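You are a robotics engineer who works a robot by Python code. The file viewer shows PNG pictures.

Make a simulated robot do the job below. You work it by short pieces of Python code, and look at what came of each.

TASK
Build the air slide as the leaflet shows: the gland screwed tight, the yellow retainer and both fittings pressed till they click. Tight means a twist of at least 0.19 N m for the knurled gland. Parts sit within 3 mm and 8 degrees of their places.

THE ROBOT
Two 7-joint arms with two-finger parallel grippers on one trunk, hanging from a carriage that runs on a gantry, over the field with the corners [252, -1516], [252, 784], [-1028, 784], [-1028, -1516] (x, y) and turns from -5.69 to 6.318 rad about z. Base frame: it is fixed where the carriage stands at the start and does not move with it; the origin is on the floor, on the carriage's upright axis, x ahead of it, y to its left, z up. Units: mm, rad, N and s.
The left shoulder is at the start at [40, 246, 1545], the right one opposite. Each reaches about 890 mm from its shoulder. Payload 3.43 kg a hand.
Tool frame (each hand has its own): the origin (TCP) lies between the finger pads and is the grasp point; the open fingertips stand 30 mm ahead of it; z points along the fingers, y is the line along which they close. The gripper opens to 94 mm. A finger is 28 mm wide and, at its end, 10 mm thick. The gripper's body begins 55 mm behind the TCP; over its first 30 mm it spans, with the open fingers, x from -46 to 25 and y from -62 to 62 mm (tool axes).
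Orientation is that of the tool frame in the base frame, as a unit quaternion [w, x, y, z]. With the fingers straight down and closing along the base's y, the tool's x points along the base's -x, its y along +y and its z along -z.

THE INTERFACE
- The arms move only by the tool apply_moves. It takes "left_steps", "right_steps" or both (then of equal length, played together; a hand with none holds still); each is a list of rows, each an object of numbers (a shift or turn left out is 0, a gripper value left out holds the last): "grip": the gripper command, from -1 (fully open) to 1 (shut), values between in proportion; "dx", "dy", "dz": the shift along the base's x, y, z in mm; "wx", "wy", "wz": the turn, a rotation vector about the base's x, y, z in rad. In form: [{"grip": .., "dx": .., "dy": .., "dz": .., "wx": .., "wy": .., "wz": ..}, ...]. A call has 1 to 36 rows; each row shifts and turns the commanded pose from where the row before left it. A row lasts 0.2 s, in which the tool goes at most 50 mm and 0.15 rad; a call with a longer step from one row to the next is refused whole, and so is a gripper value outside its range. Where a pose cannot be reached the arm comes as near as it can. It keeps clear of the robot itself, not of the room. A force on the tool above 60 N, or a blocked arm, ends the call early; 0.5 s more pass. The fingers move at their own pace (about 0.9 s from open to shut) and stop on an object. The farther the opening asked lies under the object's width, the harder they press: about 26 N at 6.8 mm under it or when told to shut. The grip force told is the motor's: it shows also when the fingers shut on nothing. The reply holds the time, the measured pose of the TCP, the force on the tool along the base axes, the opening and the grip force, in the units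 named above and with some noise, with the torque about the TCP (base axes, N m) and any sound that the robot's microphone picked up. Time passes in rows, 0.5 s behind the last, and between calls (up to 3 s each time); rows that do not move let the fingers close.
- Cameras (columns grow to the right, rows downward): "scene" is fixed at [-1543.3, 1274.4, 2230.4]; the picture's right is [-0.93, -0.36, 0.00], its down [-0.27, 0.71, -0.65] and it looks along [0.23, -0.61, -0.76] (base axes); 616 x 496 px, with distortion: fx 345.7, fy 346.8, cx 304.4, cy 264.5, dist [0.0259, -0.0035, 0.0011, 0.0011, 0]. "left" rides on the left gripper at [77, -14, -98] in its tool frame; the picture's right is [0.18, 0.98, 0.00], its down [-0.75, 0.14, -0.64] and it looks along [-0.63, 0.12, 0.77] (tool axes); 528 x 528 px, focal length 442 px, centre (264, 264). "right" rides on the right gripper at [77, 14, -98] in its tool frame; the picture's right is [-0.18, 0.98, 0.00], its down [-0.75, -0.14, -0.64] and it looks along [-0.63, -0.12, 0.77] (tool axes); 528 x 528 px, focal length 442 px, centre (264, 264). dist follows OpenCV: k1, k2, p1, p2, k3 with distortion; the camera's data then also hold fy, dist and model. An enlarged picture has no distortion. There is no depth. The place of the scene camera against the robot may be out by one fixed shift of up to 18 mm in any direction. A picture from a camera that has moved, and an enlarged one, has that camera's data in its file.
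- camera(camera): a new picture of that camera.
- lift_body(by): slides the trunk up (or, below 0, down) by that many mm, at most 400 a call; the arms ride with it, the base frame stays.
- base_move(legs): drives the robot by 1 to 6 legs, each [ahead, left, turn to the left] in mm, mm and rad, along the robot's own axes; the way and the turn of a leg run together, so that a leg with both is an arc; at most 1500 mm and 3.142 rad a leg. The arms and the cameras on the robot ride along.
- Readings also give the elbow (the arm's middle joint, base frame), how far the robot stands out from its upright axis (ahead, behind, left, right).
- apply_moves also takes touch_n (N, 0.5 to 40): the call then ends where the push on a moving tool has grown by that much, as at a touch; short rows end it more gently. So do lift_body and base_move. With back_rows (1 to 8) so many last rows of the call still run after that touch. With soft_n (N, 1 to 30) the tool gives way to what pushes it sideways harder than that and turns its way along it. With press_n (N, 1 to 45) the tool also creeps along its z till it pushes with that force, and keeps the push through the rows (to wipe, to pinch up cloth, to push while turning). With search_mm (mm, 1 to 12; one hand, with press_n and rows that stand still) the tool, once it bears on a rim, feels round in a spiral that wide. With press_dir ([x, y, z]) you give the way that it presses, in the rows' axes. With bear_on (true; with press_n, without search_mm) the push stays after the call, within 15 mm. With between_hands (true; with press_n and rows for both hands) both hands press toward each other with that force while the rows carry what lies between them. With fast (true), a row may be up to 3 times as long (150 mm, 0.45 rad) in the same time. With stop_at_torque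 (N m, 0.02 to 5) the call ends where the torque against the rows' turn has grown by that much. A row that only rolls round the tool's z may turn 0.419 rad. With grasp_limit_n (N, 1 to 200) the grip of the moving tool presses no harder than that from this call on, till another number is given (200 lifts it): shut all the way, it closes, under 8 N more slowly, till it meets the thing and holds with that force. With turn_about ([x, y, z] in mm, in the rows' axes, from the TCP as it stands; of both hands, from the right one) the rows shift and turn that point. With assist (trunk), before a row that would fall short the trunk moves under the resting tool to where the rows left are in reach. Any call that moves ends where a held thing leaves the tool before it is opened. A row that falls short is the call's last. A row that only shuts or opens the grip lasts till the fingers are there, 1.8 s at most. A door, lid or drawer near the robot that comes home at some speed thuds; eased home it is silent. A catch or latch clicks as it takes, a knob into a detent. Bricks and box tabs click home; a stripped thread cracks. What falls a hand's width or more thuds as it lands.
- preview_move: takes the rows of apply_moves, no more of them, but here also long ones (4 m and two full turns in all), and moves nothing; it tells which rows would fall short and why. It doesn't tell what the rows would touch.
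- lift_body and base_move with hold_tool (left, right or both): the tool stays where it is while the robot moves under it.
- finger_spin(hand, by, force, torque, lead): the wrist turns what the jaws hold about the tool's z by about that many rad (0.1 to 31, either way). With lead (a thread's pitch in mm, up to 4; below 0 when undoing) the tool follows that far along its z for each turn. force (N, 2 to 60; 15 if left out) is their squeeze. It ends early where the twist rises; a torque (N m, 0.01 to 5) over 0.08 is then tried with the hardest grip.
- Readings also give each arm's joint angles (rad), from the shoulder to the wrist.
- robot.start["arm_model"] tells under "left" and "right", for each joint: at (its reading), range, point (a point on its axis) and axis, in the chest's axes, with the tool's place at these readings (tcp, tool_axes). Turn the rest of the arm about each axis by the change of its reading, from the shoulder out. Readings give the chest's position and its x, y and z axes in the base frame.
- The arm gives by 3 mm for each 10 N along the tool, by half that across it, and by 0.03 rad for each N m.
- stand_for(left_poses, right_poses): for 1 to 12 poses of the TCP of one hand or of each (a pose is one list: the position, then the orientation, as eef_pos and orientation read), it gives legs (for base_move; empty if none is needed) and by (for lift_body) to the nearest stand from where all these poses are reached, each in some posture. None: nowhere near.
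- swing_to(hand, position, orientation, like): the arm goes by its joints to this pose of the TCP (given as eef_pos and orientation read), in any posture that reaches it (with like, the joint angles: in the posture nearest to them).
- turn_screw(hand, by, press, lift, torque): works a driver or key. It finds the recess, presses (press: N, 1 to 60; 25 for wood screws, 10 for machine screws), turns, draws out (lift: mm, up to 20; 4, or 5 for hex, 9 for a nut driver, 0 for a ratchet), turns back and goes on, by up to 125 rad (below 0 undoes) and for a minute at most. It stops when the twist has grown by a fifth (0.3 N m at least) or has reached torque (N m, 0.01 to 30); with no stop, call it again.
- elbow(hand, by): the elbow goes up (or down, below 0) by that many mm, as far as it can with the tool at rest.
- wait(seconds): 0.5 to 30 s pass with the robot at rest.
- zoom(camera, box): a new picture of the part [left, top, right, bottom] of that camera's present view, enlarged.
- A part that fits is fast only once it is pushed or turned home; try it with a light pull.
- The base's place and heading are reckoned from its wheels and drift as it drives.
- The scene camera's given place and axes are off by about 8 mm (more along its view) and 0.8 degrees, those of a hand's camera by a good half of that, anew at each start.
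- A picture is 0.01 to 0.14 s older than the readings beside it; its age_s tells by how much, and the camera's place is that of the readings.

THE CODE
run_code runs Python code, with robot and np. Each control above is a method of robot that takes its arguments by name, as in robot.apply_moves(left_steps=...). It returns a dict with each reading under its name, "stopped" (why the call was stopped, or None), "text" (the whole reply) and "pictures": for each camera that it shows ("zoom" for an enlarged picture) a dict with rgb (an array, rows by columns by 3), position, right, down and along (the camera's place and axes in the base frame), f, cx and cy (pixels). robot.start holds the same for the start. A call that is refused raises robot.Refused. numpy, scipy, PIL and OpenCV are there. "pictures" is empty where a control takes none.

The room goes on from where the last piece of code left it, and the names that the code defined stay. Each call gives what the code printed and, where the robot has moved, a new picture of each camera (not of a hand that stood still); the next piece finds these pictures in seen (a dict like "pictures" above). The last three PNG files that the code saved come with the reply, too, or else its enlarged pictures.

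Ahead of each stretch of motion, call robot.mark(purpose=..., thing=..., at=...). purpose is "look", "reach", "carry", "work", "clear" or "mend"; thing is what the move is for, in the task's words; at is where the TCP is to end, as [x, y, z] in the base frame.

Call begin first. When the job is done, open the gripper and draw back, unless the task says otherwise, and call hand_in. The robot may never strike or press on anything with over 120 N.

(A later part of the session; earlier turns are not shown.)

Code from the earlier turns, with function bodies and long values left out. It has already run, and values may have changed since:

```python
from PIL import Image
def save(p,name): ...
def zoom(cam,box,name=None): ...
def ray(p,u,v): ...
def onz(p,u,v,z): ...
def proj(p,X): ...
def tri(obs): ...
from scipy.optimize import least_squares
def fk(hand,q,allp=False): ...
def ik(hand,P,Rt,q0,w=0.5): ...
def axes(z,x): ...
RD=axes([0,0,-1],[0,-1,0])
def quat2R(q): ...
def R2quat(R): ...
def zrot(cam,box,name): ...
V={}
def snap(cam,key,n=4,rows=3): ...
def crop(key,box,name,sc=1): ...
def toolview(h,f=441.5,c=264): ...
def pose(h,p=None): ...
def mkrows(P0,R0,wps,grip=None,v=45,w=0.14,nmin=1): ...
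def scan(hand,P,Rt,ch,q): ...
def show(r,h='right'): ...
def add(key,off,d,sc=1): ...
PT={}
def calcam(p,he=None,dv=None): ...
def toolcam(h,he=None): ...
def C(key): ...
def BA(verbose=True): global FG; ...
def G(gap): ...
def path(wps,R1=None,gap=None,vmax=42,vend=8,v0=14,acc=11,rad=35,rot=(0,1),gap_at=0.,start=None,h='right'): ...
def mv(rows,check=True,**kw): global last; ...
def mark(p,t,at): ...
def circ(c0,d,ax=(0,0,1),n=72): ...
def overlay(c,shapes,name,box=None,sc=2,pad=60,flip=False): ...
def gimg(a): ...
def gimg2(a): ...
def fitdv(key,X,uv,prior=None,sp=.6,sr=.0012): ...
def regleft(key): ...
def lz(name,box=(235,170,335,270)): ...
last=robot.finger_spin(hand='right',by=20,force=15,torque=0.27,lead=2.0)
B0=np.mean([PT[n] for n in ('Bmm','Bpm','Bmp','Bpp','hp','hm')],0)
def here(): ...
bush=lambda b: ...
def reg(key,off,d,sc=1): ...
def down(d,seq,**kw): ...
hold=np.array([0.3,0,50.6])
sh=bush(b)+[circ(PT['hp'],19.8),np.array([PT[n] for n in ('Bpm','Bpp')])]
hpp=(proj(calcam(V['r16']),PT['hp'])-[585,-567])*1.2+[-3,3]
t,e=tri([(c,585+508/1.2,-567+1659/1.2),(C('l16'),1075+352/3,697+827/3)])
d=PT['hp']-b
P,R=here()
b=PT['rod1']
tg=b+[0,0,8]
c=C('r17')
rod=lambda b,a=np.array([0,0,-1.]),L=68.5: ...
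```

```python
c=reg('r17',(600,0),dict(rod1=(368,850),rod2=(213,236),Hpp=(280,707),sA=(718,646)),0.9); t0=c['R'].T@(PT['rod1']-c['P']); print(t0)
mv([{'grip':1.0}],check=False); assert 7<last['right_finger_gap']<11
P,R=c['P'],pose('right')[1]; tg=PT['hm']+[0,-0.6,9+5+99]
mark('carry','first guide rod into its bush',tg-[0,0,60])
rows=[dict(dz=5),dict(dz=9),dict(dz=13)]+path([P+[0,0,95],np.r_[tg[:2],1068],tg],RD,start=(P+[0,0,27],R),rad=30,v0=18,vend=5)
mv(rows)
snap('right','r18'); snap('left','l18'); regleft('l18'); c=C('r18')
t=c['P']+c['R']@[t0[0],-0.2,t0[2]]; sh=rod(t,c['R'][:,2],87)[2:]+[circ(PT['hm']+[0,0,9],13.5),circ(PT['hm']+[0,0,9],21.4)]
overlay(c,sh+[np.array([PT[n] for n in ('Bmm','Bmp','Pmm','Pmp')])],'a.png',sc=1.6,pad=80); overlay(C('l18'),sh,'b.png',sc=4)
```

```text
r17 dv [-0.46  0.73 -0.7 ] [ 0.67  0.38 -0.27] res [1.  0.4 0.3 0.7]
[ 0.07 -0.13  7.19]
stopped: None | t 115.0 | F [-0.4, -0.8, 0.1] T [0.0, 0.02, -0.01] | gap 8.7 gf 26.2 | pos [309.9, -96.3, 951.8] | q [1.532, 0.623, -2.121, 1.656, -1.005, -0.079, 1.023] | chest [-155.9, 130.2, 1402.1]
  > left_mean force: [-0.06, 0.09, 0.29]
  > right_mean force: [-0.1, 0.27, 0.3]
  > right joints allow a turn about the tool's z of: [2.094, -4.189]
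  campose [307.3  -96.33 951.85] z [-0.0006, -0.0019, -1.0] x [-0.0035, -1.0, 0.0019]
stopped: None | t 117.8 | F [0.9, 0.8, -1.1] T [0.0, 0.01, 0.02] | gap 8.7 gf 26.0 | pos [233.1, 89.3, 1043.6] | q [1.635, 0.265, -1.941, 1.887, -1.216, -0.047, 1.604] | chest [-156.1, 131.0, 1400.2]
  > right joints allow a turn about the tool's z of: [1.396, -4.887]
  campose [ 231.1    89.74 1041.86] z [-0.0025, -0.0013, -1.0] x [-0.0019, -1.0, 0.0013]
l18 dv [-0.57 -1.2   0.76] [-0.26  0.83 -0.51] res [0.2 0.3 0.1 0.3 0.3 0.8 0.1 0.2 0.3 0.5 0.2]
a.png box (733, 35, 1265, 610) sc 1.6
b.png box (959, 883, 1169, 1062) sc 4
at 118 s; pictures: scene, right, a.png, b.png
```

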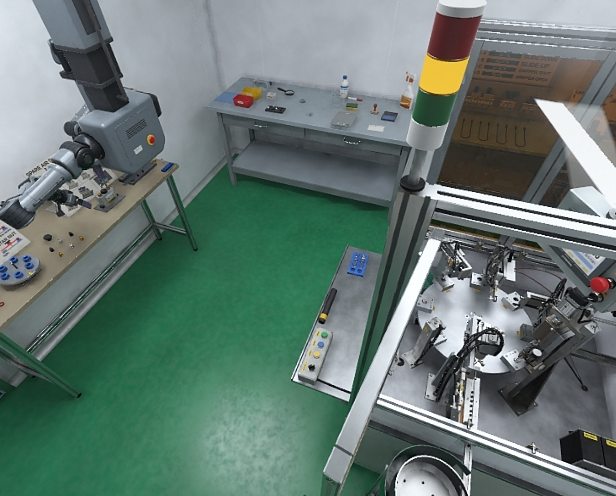

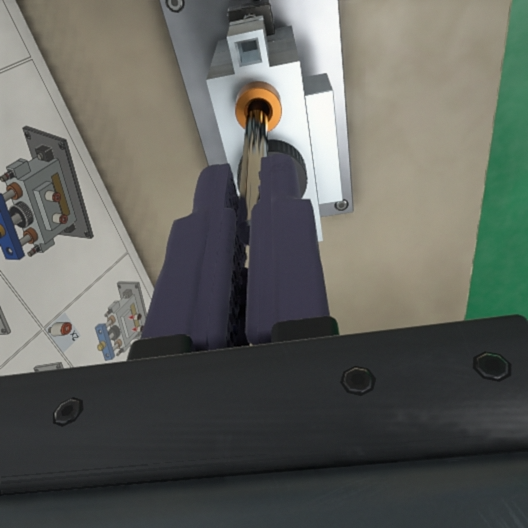

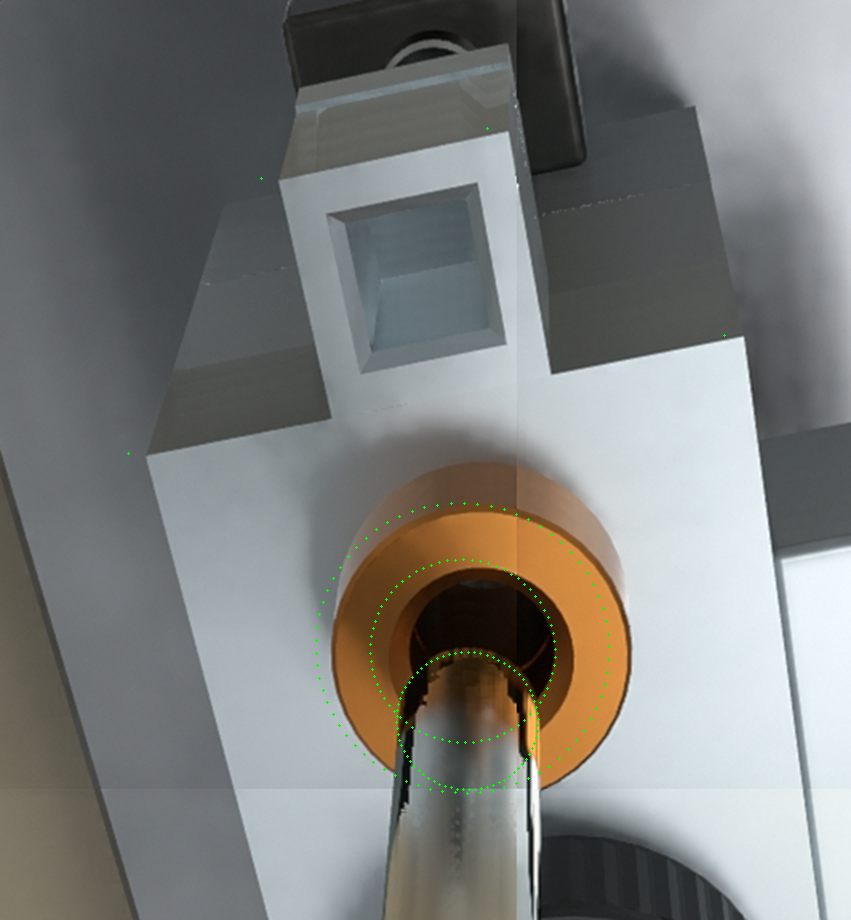

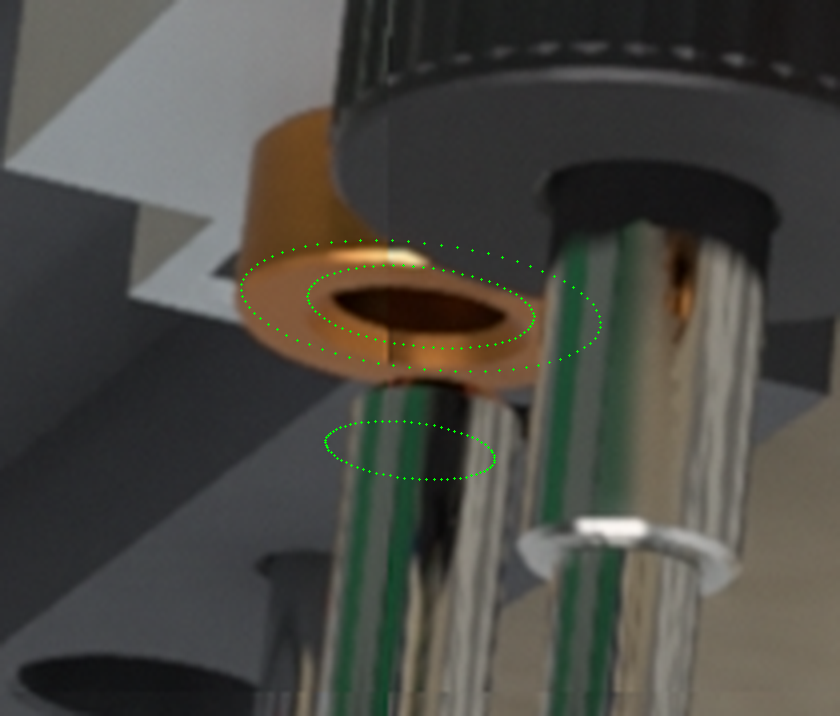

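```python
c=reg('r18',(733,35),dict(Bmp=(146,456),Bmm=(744,336),Pmp=(279,180),Pmm=(508,131)),1.6); cl=C('l18')
b,e=tri([(c,733+468/1.6,35+719/1.6),(cl,959+433/4,883+416/4)]); print(b,e,c['R'].T@(b-c['P']))
h,e=tri([(c,733+481/1.6,35+659/1.6),(cl,959+417/4,883+323/4)]); print(h,e)
d=h-b; print(d); assert np.abs(d[:2]).max()<2.5
mv(down(d,[3,2,2,3]+[5]*9+[3,2,2,2,2]),touch_n=7); lz('a.png',(225,200,325,300))
```

```text
r18 dv [ 1.31 -0.26 -0.42] [-0.01 -0.08 -0.14] res [0.4 0.8 0.8 0.9]
[232.33  89.77 945.31] [0.15, 0.15] [-0.42 -0.15 96.13]
[231.2   88.03 939.14] [0.04, 0.04]
[-1.13 -1.73 -6.17]
stopped: stopped in row 18 (right hand): the force on the tool changed by as much as was asked; the commanded pose now lies on the row's line, as far along as the tool got | t 122.0 | F [0.2, 0.4, 1.3] T [0.02, -0.02, -0.02] | gap 8.7 gf 26.0 | pos [231.9, 88.7, 983.3] | q [1.536, 0.241, -2.019, 1.798, -1.129, -0.129, 1.538] | chest [-155.1, 130.2, 1399.5]
  > right joints allow a turn about the tool's z of: [1.571, -4.712]
  > stopped in row 18 (right hand): the force on the tool changed by as much as was asked; the commanded pose now lies on the row's line, as far along as the tool got
  campose [231.19  86.83 982.17] z [-0.0035, 0.0016, -1.0] x [-0.0017, -1.0, -0.0016]
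at 122 s; pictures: scene, right, a.png
```

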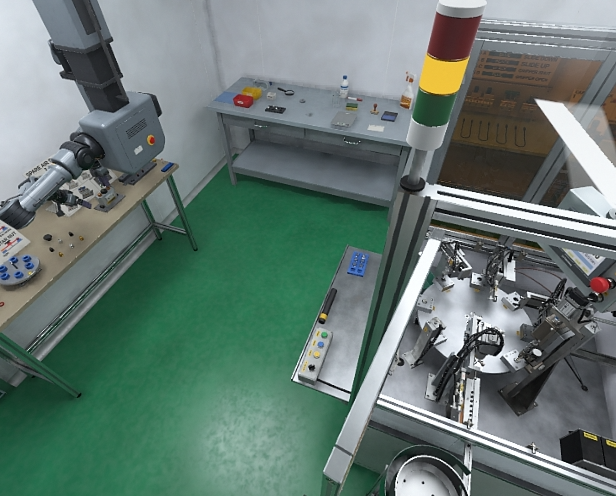

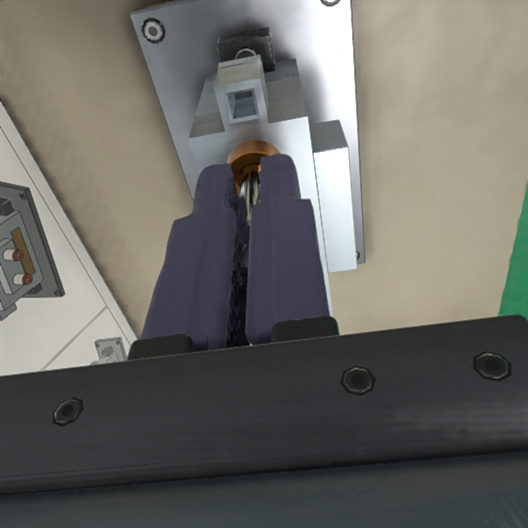

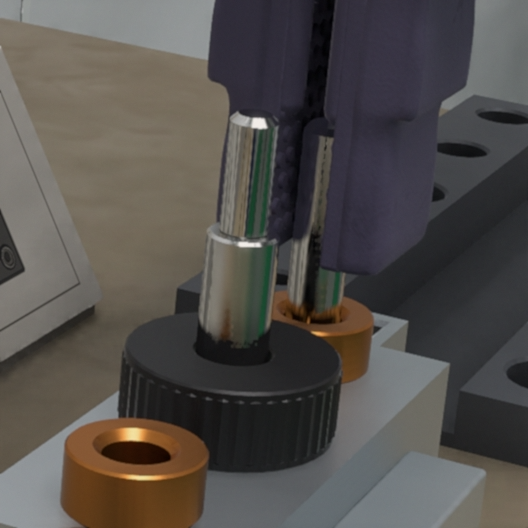

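```python
P,R=here()
mark('clear','first guide rod',P+[0,0,40]); mv([{'grip':G(28)}],check=False)
b=PT['rod2']; tg=b+[0,0,8]
mark('reach','second guide rod',tg)
mv(path([P+[0,0,48],np.r_[tg[:2],1005],tg+[0,1,0]],RD,rad=20,start=(P,R),vend=5))
snap('right','r19'); c=C('r19'); print(b,c['R'].T@(b-c['P'])); 
overlay(c,rod(b)+[np.array([PT['Hpp'],PT['Hpm'],PT['sA']]),circ(PT['Hbig'],28)],'a.png',box=(600,0,1500,1100),sc=0.9)
```

```text
stopped: None | t 122.7 | F [-0.4, 0.7, -0.3] T [0.0, 0.01, 0.02] | gap 27.8 gf 0.0 | pos [230.9, 86.2, 983.0] | q [1.536, 0.244, -2.021, 1.803, -1.129, -0.131, 1.538] | chest [-155.1, 130.2, 1399.5]
  > left_mean force: [0.21, 0.18, -0.18]
  > right_mean force: [0.29, 0.2, 0.03]
  > right joints allow a turn about the tool's z of: [1.571, -4.712]
  campose [230.57  86.18 981.33] z [-0.002, 0.0021, -1.0] x [-0.0021, -1.0, -0.0021]
stopped: None | t 125.3 | F [0.5, 0.1, 1.2] T [0.0, -0.04, -0.01] | gap 27.8 gf 0.1 | pos [308.7, -145.0, 950.6] | q [1.566, 0.721, -2.176, 1.665, -0.969, -0.059, 0.92] | chest [-155.9, 129.7, 1401.7]
  > right joints allow a turn about the tool's z of: [2.269, -4.014]
  campose [ 307.6  -144.82  951.12] z [-0.0021, -0.0033, -1.0] x [0.0078, -1.0, 0.0033]
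[ 309.06 -145.7   942.34] [ 0.87 -1.47  8.78]
a.png box (600, 0, 1500, 1100) sc 0.9
at 125 s; pictures: scene, right, a.png
```

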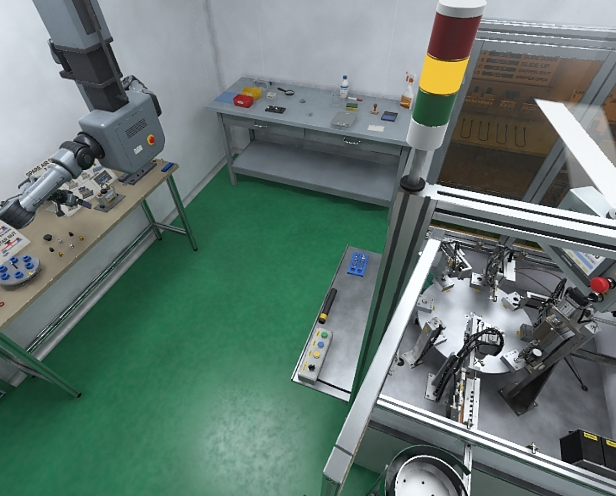

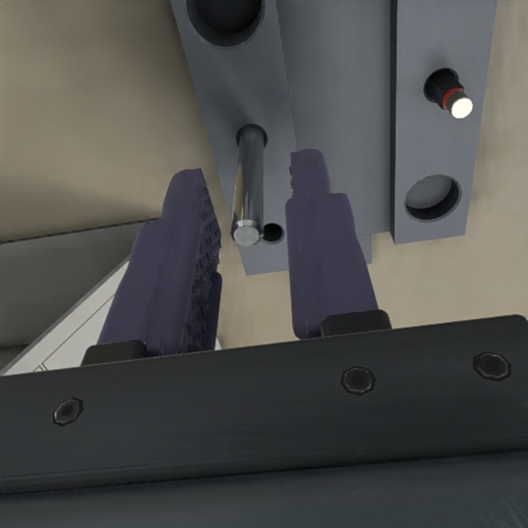

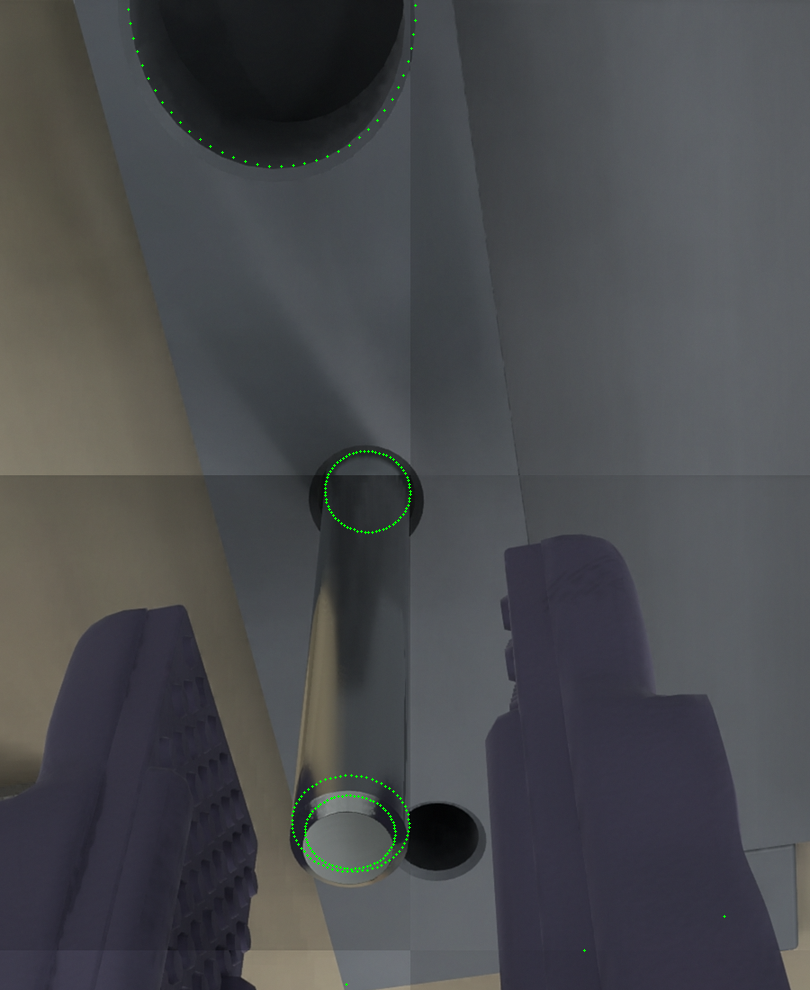

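```python
c=reg('r19',(600,0),dict(rod2=(348,848),Hpp=(346,991)),0.9); t0=c['R'].T@(PT['rod2']-c['P']); print(t0)
mv([{'dx':1.4},{'grip':1.0}],check=False); assert 7<last['right_finger_gap']<11
P,R=c['P']+[1.4,0,0],pose('right')[1]; tg=PT['hp']+[-0.5,-1.5,10+6+97.5]
mark('carry','second guide rod into its bush',tg-[0,0,60])
rows=[dict(dz=5),dict(dz=9),dict(dz=13)]+path([P+[0,0,85],[275,150,1064],np.r_[tg[:2],1064],tg],RD,start=(P+[0,0,27],R),rad=30,v0=18,vend=5)
mv(rows)
snap('right','r20'); snap('left','l20'); regleft('l20'); c=C('r20')
t=c['P']+c['R']@[t0[0],-0.2,t0[2]]; sh=rod(t,c['R'][:,2],88.8)[2:]+[circ(PT['hp']+[0,0,10],13.5),circ(PT['hp']+[0,0,10],21.4)]
overlay(c,sh+[circ(PT['gtop'],13.7),np.array([PT['bs2']])],'a.png',sc=1.6,pad=80); overlay(C('l20'),sh,'b.png',sc=4)
```

```text
r19 dv [-0.44 -1.32 -0.18] [ 0.61 -0.4  -0.28] res [0.7 1.1]
[-0.44 -1.92  8.59]
stopped: None | t 126.4 | F [-0.6, 0.8, 0.0] T [-0.02, 0.01, -0.04] | gap 8.7 gf 25.4 | pos [310.6, -144.1, 951.4] | q [1.566, 0.716, -2.175, 1.658, -0.97, -0.056, 0.92] | chest [-155.9, 129.7, 1401.7]
  > right joints allow a turn about the tool's z of: [2.269, -4.014]
  campose [ 309.42 -145.21  951.15] z [-0.0011, -0.0044, -1.0] x [0.0087, -1.0, 0.0044]
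stopped: None | t 129.9 | F [0.8, -0.2, 0.4] T [-0.02, -0.03, 0.01] | gap 8.7 gf 25.8 | pos [231.8, 160.1, 1042.6] | q [1.667, 0.051, -1.962, 1.745, -1.173, 0.028, 1.684] | chest [-156.1, 129.7, 1396.7]
  > right joints allow a turn about the tool's z of: [1.396, -5.061]
  campose [ 230.36  159.73 1041.47] z [0.0024, 0.0017, -1.0] x [-0.0029, -1.0, -0.0018]
l20 dv [-0.46 -1.16  0.83] [-0.22  0.83 -0.41] res [0.1 0.3 0.2 0.3 0.3 0.5 0.  0.1 0.2 0.4 0.1]
a.png box (806, -16, 1405, 630) sc 1.6
b.png box (1084, 778, 1311, 952) sc 4
at 130 s; pictures: scene, right, a.png, b.png
```

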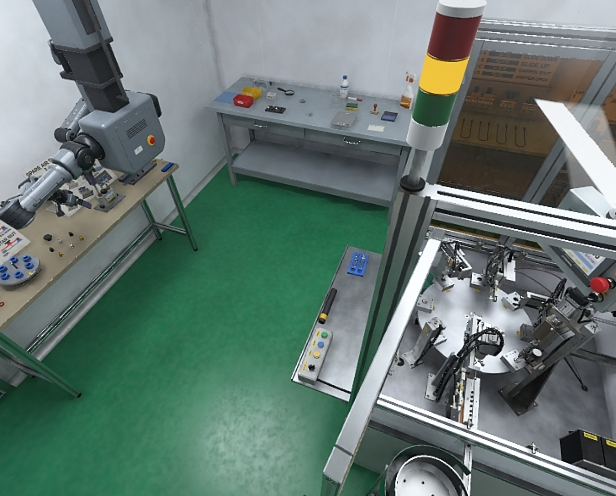

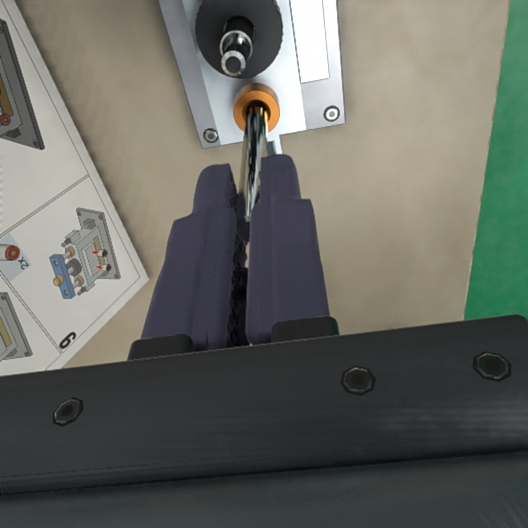

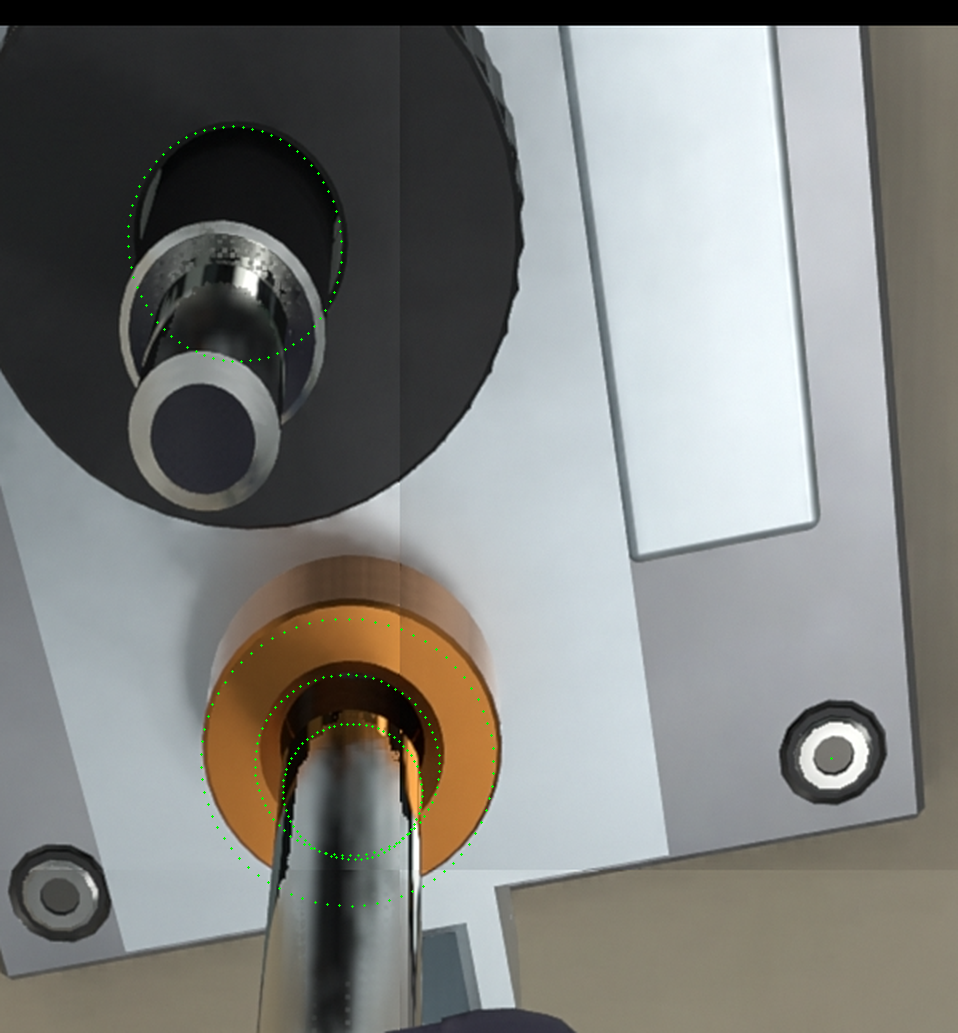

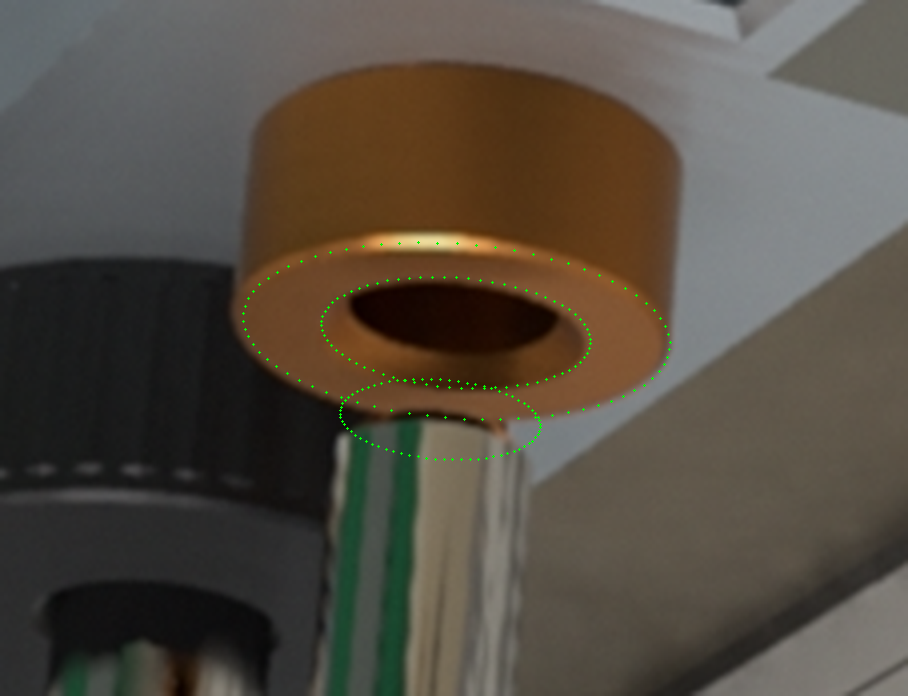

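```python
c=reg('r20',(806,-16),dict(bs2=(833,755),bs3=(60,896),gtop=(240,243),ptop=(203,439)),1.6); cl=C('l20')
b,e=tri([(c,806+349/1.6,-16+775/1.6),(cl,1084+433/4,778+458/4)]); print(b,e,c['R'].T@(b-c['P']))
h,e=tri([(c,806+352/1.6,-16+753/1.6),(cl,1084+453/4,778+335/4)]); print(h,e)
d=h-b; print(d); assert np.abs(d[:2]).max()<2.5
mv(down(d,[3.5,2.5,2,3]+[5]*9+[3,2,2,2,2,1]),touch_n=7); lz('a.png',(235,190,335,290))
c19=C('r19'); u,v=proj(c19,PT['d1']-[0,0,12]).astype(int); 
im=V['r19']['rgb'][v-130:v+130,u-130:u+130].astype(float)/255; Image.fromarray((im**0.5*255).astype(np.uint8)).resize((910,910),Image.LANCZOS).save('b.png'); print(u-130,v-130)
u,v=proj(C('r1'),(PT['d1']+PT['d2'])/2-[0,0,12]).astype(int); 
im=V['r1']['rgb'][v-80:v+80,u-170:u+170].astype(float)/255; Image.fromarray((im**0.5*255).astype(np.uint8)).resize((1360,640),Image.LANCZOS).save('c.png'); print(u-170,v-80)
```

```text
r20 dv [0.29 0.06 0.53] [0.16 0.13 0.08] res [0.4 0.2]
[231.13 158.79 945.46] [0.14, 0.14] [ 1.18 -0.26 96.54]
[231.22 159.72 939.06] [0.14, 0.14]
[ 0.08  0.92 -6.4 ]
stopped: stopped in row 16 (right hand): the force on the tool changed by as much as was asked; the commanded pose now lies on the row's line, as far along as the tool got | t 133.6 | F [-2.5, 1.0, 1.4] T [0.02, 0.16, -0.01] | gap 8.7 gf 26.2 | pos [232.6, 161.9, 983.3] | q [1.562, 0.014, -2.046, 1.641, -1.094, -0.037, 1.62] | chest [-156.3, 129.9, 1396.8]
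  > right joints allow a turn about the tool's z of: [1.396, -4.887]
  > stopped in row 16 (right hand): the force on the tool changed by as much as was asked; the commanded pose now lies on the row's line, as far along as the tool got
  campose [231.11 160.25 981.72] z [-0.0022, 0.002, -1.0] x [-0.003, -1.0, -0.002]
1666 260
1408 175
at 134 s; pictures: scene, right, a.png, b.png, c.png
```

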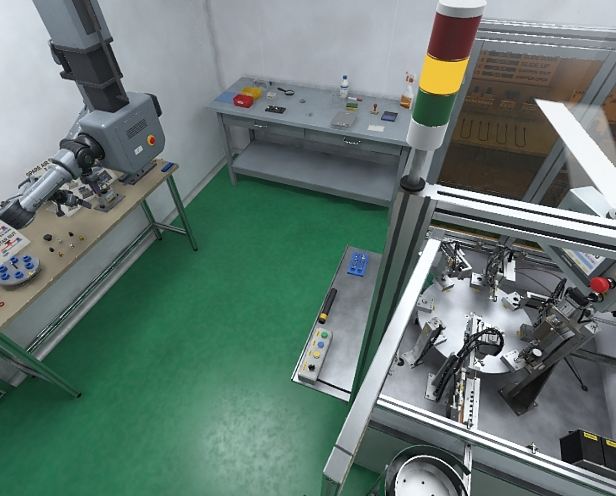

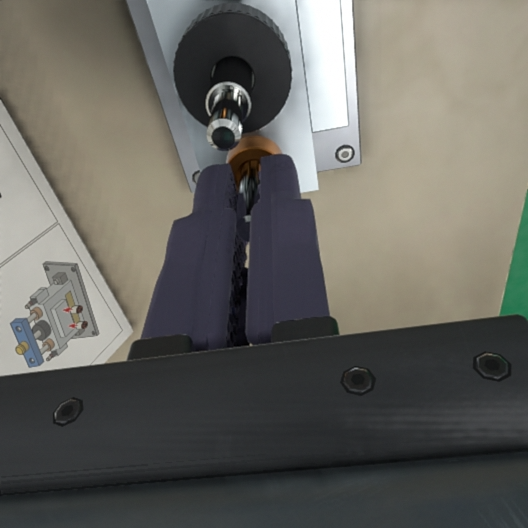

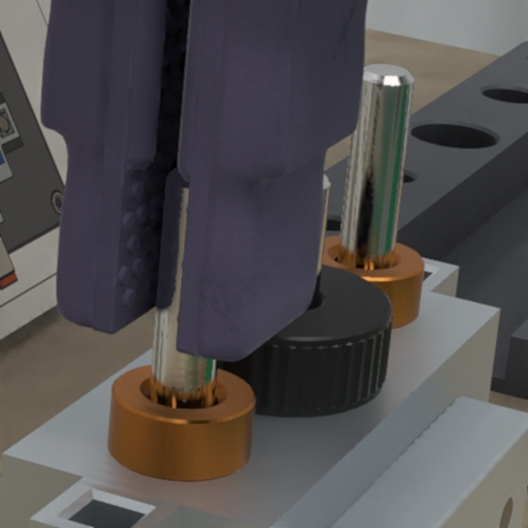

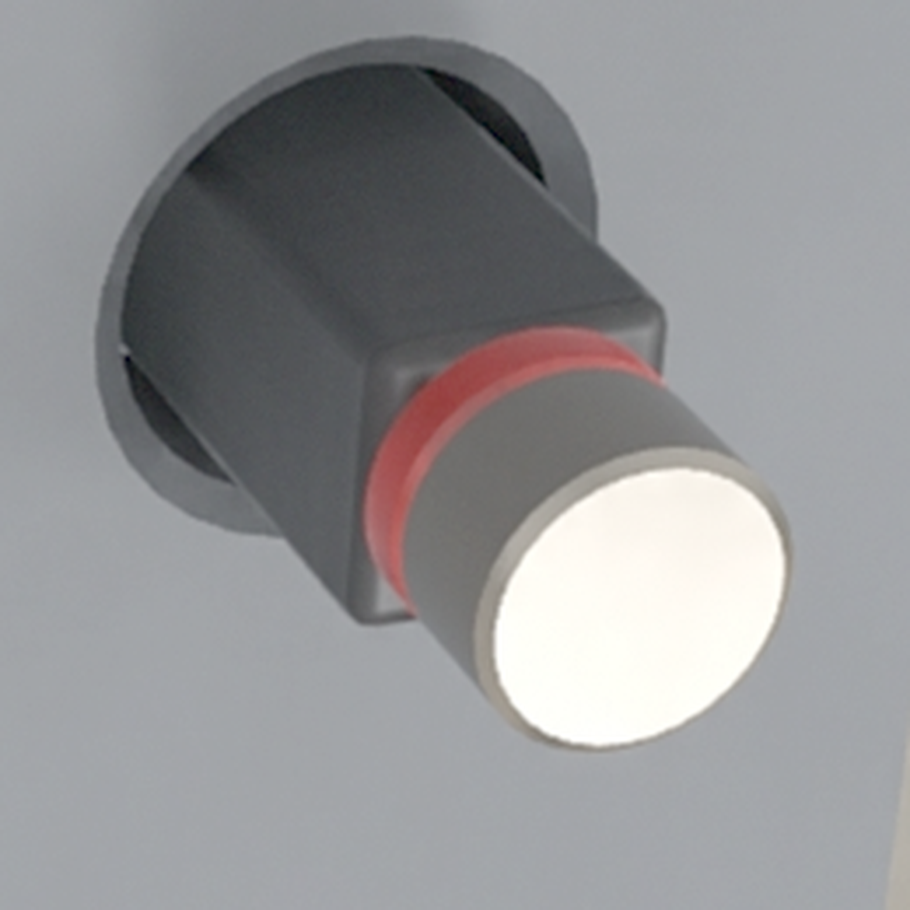

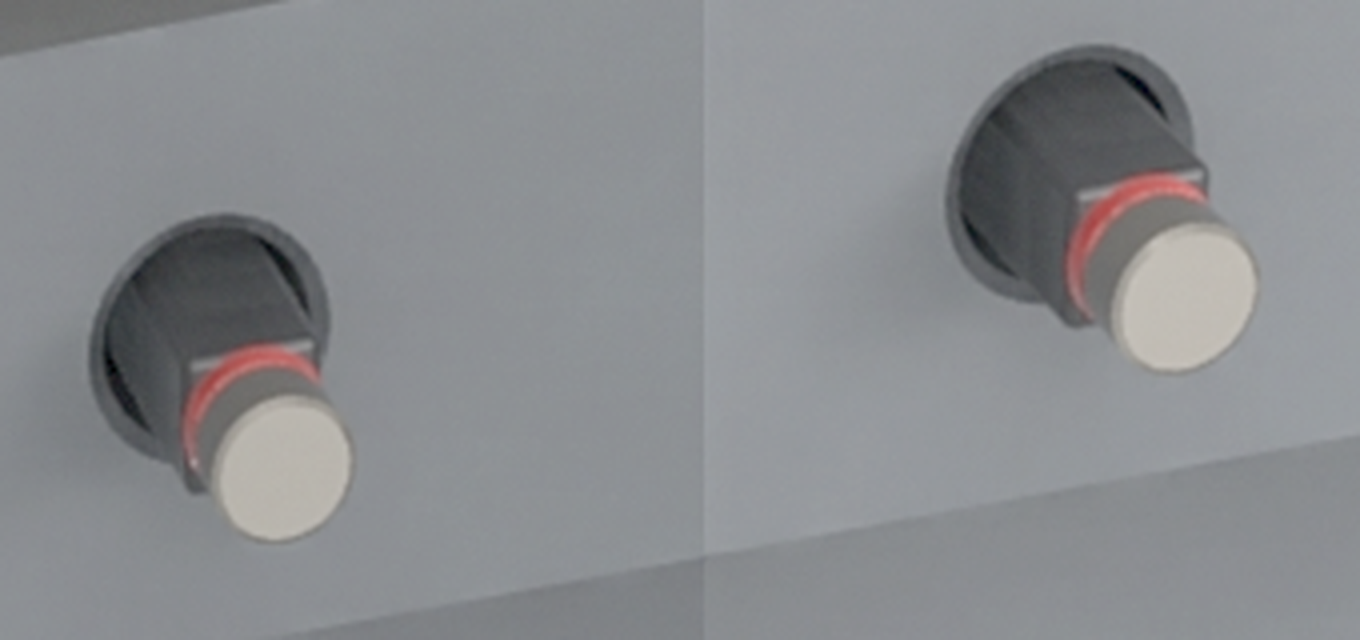

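```python
o,dd=ray(C('r18'),733+428/1.6,35+271/1.6); print('pocket floor',o+dd*(68.7-o[1])/dd[1])
c19=C('r19'); print([onz(c19,1666+u/3.5,260+v/3.5,z) for u,v,z in ((368,355,879.5),(667,300,879.5),(358,626,879.5),(640,607,889.9))])
P,R=here()
mark('clear','second guide rod',P+[0,0,45]); mv([{'grip':G(26)}],check=False)
b=PT['d1']; tg=b+[0,-4,16.5]
mark('reach','first square sensor',tg)
mv(path([P+[0,0,52],[231,20,1030],np.r_[tg[:2],965],tg+[0.5,1,0]],RD,rad=22,start=(P,R),vend=5))
snap('right','r21'); c=C('r21'); print(b,c['R'].T@(b-c['P'])); 
def sq(c0,w=8,R=np.eye(3)):
    t=np.linspace(-1,1,12); e=np.ones(12); return np.array(c0)+w/2*np.c_[np.r_[t,e,t,-e],np.r_[-e,t,e,t],np.zeros(48)]@R.T
overlay(c,[circ(b,7.4),sq(b-[0,0,10]),circ(b-[0,0,25.3],14.5),circ(PT['d2'],7.4),sq(PT['d2']-[0,0,10])],'a.png',box=(650,0,1400,1050),sc=1.1); lz('b.png',(225,190,335,300))
```

```text
pocket floor [231.79  68.7  910.4 ]
[array([ 232.64, -154.87,  879.5 ]), array([ 224.77, -154.94,  879.5 ]), array([ 232.34, -147.23,  879.5 ]), array([ 228.52, -151.04,  889.9 ])]
stopped: None | t 134.5 | F [-0.8, -0.6, 0.2] T [0.0, -0.03, 0.02] | gap 25.7 gf 0.0 | pos [234.2, 159.9, 982.6] | q [1.562, 0.017, -2.047, 1.646, -1.089, -0.047, 1.621] | chest [-156.0, 129.8, 1396.8]
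  > left_mean force: [-0.06, -0.18, -0.23]
  > right_mean force: [-1.78, 0.27, 0.72]
  > right joints allow a turn about the tool's z of: [1.396, -4.887]
  campose [233.1  160.18 981.35] z [0.0052, 0.0049, -1.0] x [0.0002, -1.0, -0.0049]
stopped: None | t 137.5 | F [-0.2, -0.6, -0.5] T [0.0, 0.01, 0.0] | gap 25.7 gf 0.1 | pos [231.4, -154.1, 906.4] | q [1.44, 0.848, -2.173, 1.836, -0.904, -0.26, 0.929] | chest [-155.8, 131.1, 1397.9]
  > right joints allow a turn about the tool's z of: [2.094, -4.014]
  campose [ 230.84 -154.63  904.94] z [0.0072, -0.0021, -1.0] x [-0.0017, -1.0, 0.0021]
[ 229.47 -150.96  889.97] [-3.7   1.48 14.95]
a.png box (650, 0, 1400, 1050) sc 1.1
at 137 s; pictures: scene, right, a.png, b.png
```

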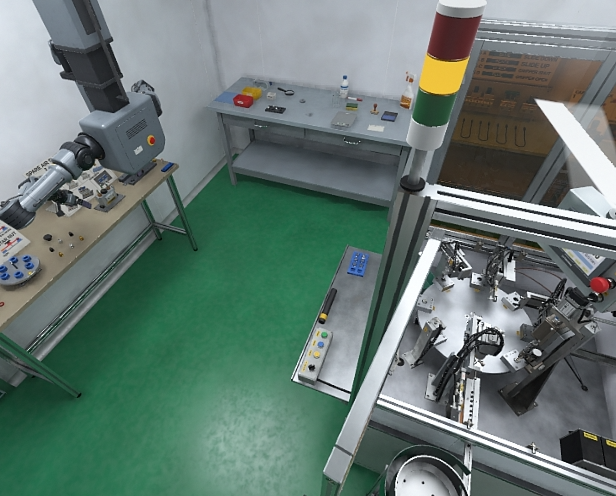

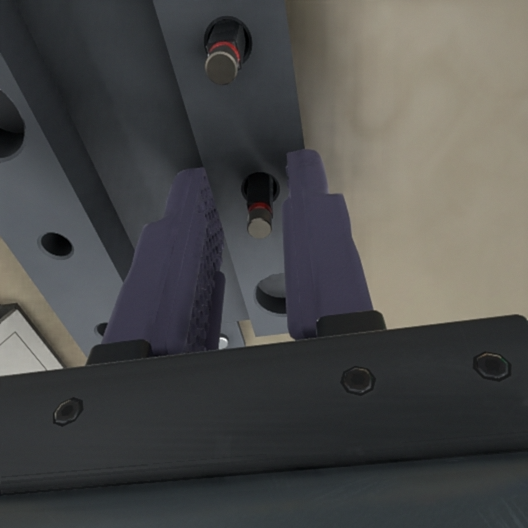

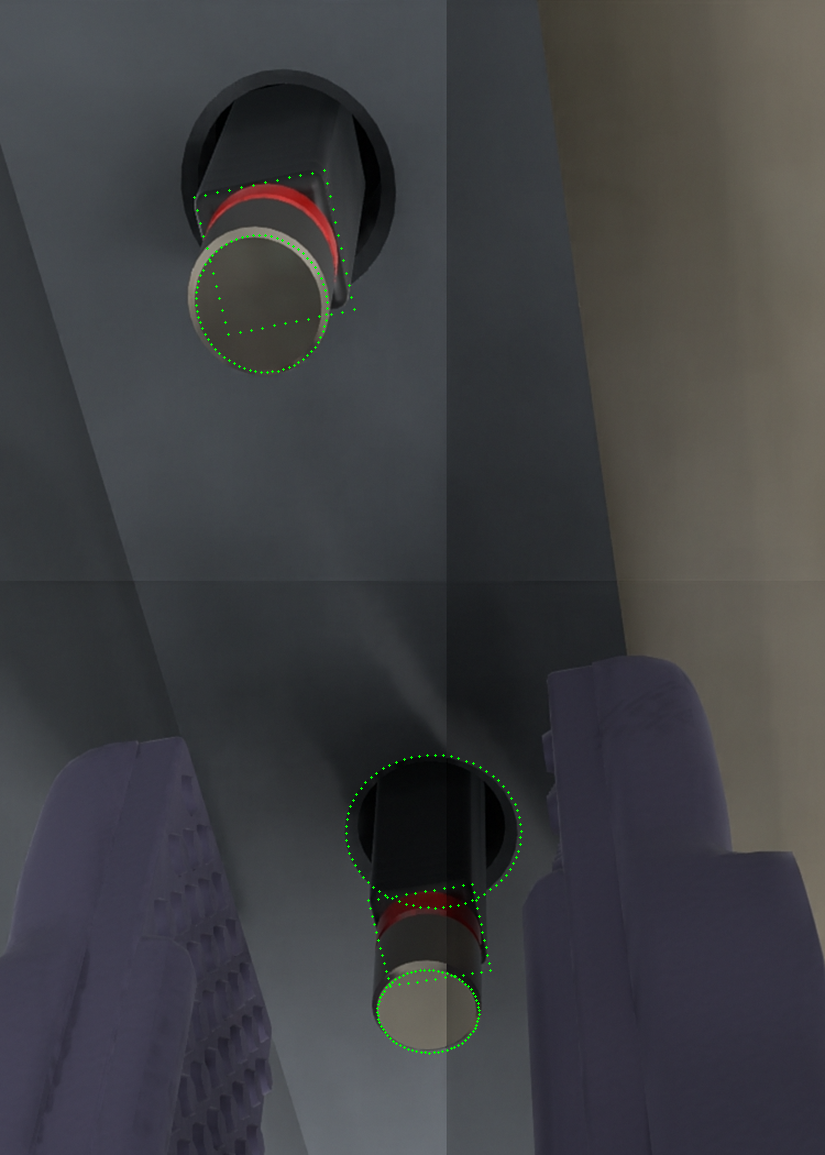

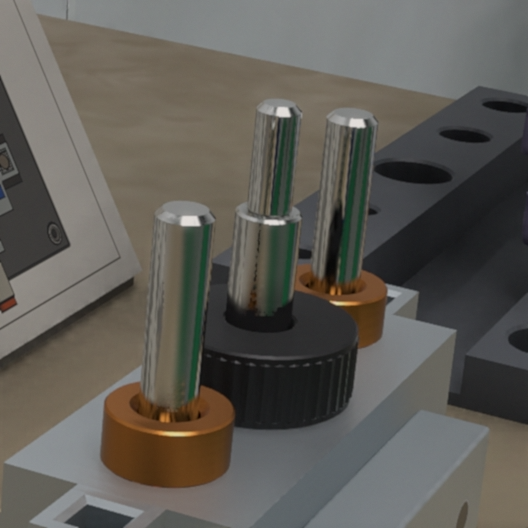

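```python
mv([{'dx':-1.5,'dz':1.0,'wy':0.006},{'grip':1.0}],check=False); assert 5<last['right_finger_gap']<9
PK={'m':B0+[0,-59.9,0],'p':B0+[0,59.9,0]}
P,R=c['P']+[-1.5,0,1],pose('right')[1]; hold=np.array([-3.7,0,54]); tg=PK['m']+[0,0,6]-RD@hold+[-0.5,-1,0]
mark('carry','first square sensor into its pocket',tg-[0,0,26])
rows=[dict(dz=6),dict(dz=12)]+path([P+[0,0,65],[tg[0],tg[1]-40,1012],np.r_[tg[:2],1010],tg],RD,start=(P+[0,0,18],R),rad=25,v0=18,vend=5)
mv(rows)
snap('right','r22'); snap('left','l22'); regleft('l22'); c=C('r22')
b=c['P']+c['R']@hold; sh=[sq(b,8,c['R']),sq(PK['m'],10.8)]
overlay(c,sh+[np.array([PT[n] for n in ('Bmm','Bmp','Pmm','Pmp')])],'a.png',sc=1.8,pad=80); overlay(C('l22'),sh,'b.png',sc=4,pad=90)
```

```text
stopped: None | t 138.6 | F [1.3, 0.2, 0.3] T [-0.03, -0.02, -0.02] | gap 7.0 gf 26.3 | pos [230.3, -153.5, 908.0] | q [1.443, 0.846, -2.171, 1.841, -0.916, -0.255, 0.937] | chest [-155.8, 131.1, 1397.9]
  > right joints allow a turn about the tool's z of: [2.094, -4.014]
  campose [ 228.72 -153.04  906.51] z [-0.0027, -0.0033, -1.0] x [-0.0011, -1.0, 0.0033]
stopped: None | t 141.3 | F [0.1, 0.1, -0.2] T [0.0, 0.05, -0.02] | gap 6.9 gf 26.0 | pos [231.6, 61.2, 991.1] | q [1.504, 0.346, -1.958, 1.855, -1.187, -0.171, 1.492] | chest [-156.1, 130.3, 1400.7]
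  > right joints allow a turn about the tool's z of: [1.571, -4.712]
  campose [231.41  59.93 991.36] z [-0.0011, 0.0048, -1.0] x [-0.0029, -1.0, -0.0048]
l22 dv [-0.61 -1.19  0.75] [-0.38  0.93 -0.33] res [0.1 0.3 0.3 0.4 0.  0.9 0.1 0.2 0.1 0.3 0.3]
a.png box (762, 484, 1337, 836) sc 1.8
b.png box (914, 852, 1149, 1082) sc 4
at 141 s; pictures: scene, right, a.png, b.png
```

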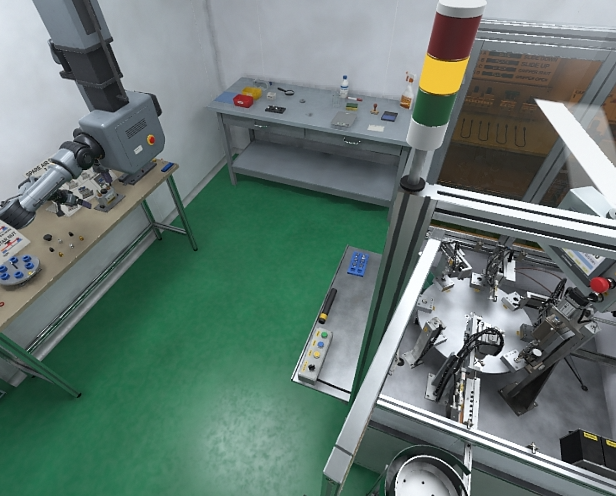

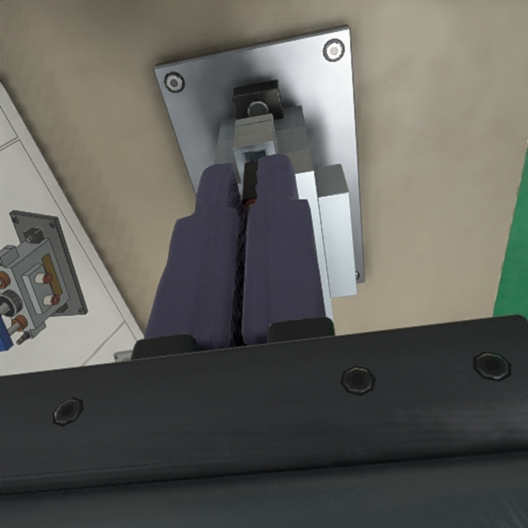

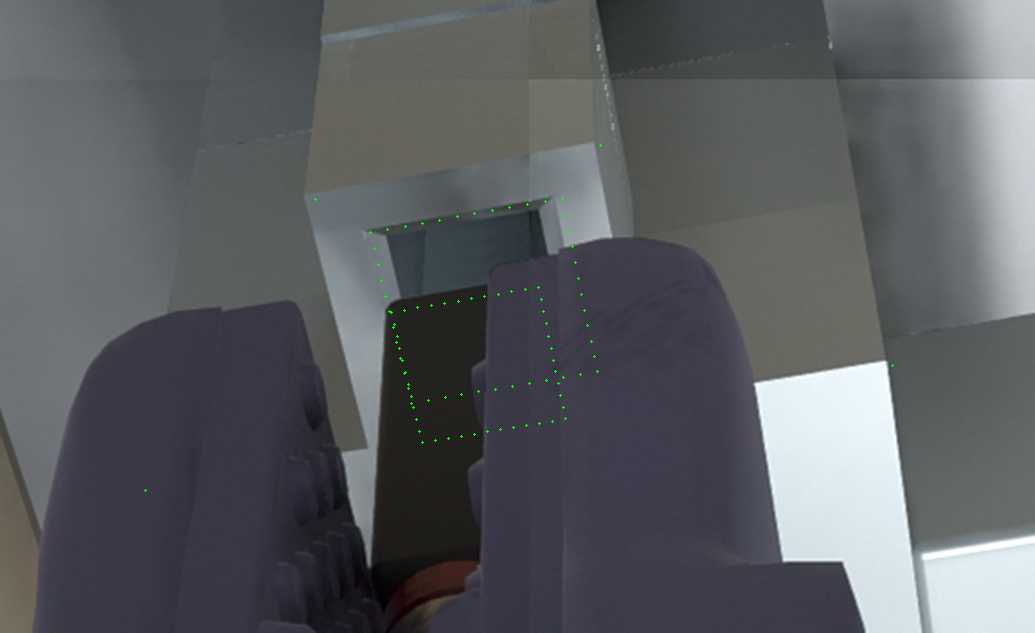

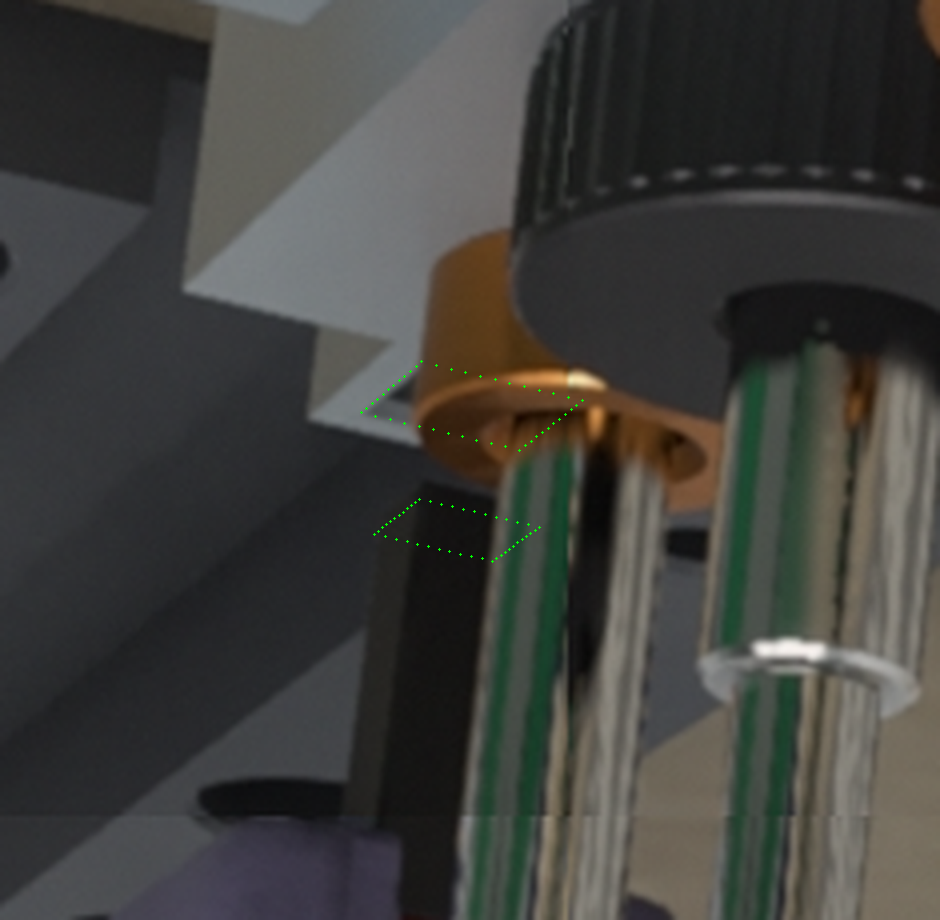

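```python
c=reg('r22',(762,484),dict(Bmm=(886,361),Pmp=(305,195),Pmm=(594,142)),1.8); cl=C('l22')
def trioff(obs,x0):
    s=least_squares(lambda x: np.concatenate([proj(cc,x+np.array(o))-uv for cc,o,uv in obs]),x0); return s.x,s.fun
b,e=trioff([(c,[4,-4,0],(762+385/1.8,484+302/1.8)),(cl,[-4,4,0],(914+422/4,852+481/4))],b); print(b,e,c['R'].T@(b-c['P']))
d=PK['m']-b; print(d); assert np.abs(d[:2]).max()<2
mv(down(d,[4,2.5,2,2,3,4,4,3,2,2,2,1.5],wx=-0.006),touch_n=6,turn_about=(b-c['P']).tolist()); lz('a.png',(225,200,325,300))
```

```text
r22 dv [-0.36  0.49 -0.33] [ 0.07  0.04 -0.03] res [0.5 1.1 1. ]
[231.3   64.09 936.26] [-0.02  0.01 -0.06 -0.02] [-3.4  -0.3  54.78]
[-0.08  0.31 -7.  ]
stopped: stopped in row 11 (right hand): the force on the tool changed by as much as was asked; the commanded pose now lies on the row's line, as far along as the tool got | t 144.0 | F [-0.4, 0.5, -0.2] T [0.01, 0.03, 0.0] | gap 6.9 gf 26.0 | pos [230.4, 60.8, 965.0] | q [1.473, 0.318, -2.0, 1.808, -1.145, -0.197, 1.471] | chest [-156.1, 130.9, 1398.9]
  > right joints allow a turn about the tool's z of: [1.571, -4.712]
  > stopped in row 11 (right hand): the force on the tool changed by as much as was asked; the commanded pose now lies on the row's line, as far along as the tool got
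  campose [230.19  61.75 965.23] z [0.0019, -0.0052, -1.0] x [-0.0027, -1.0, 0.0052]
at 144 s; pictures: scene, right, a.png
```

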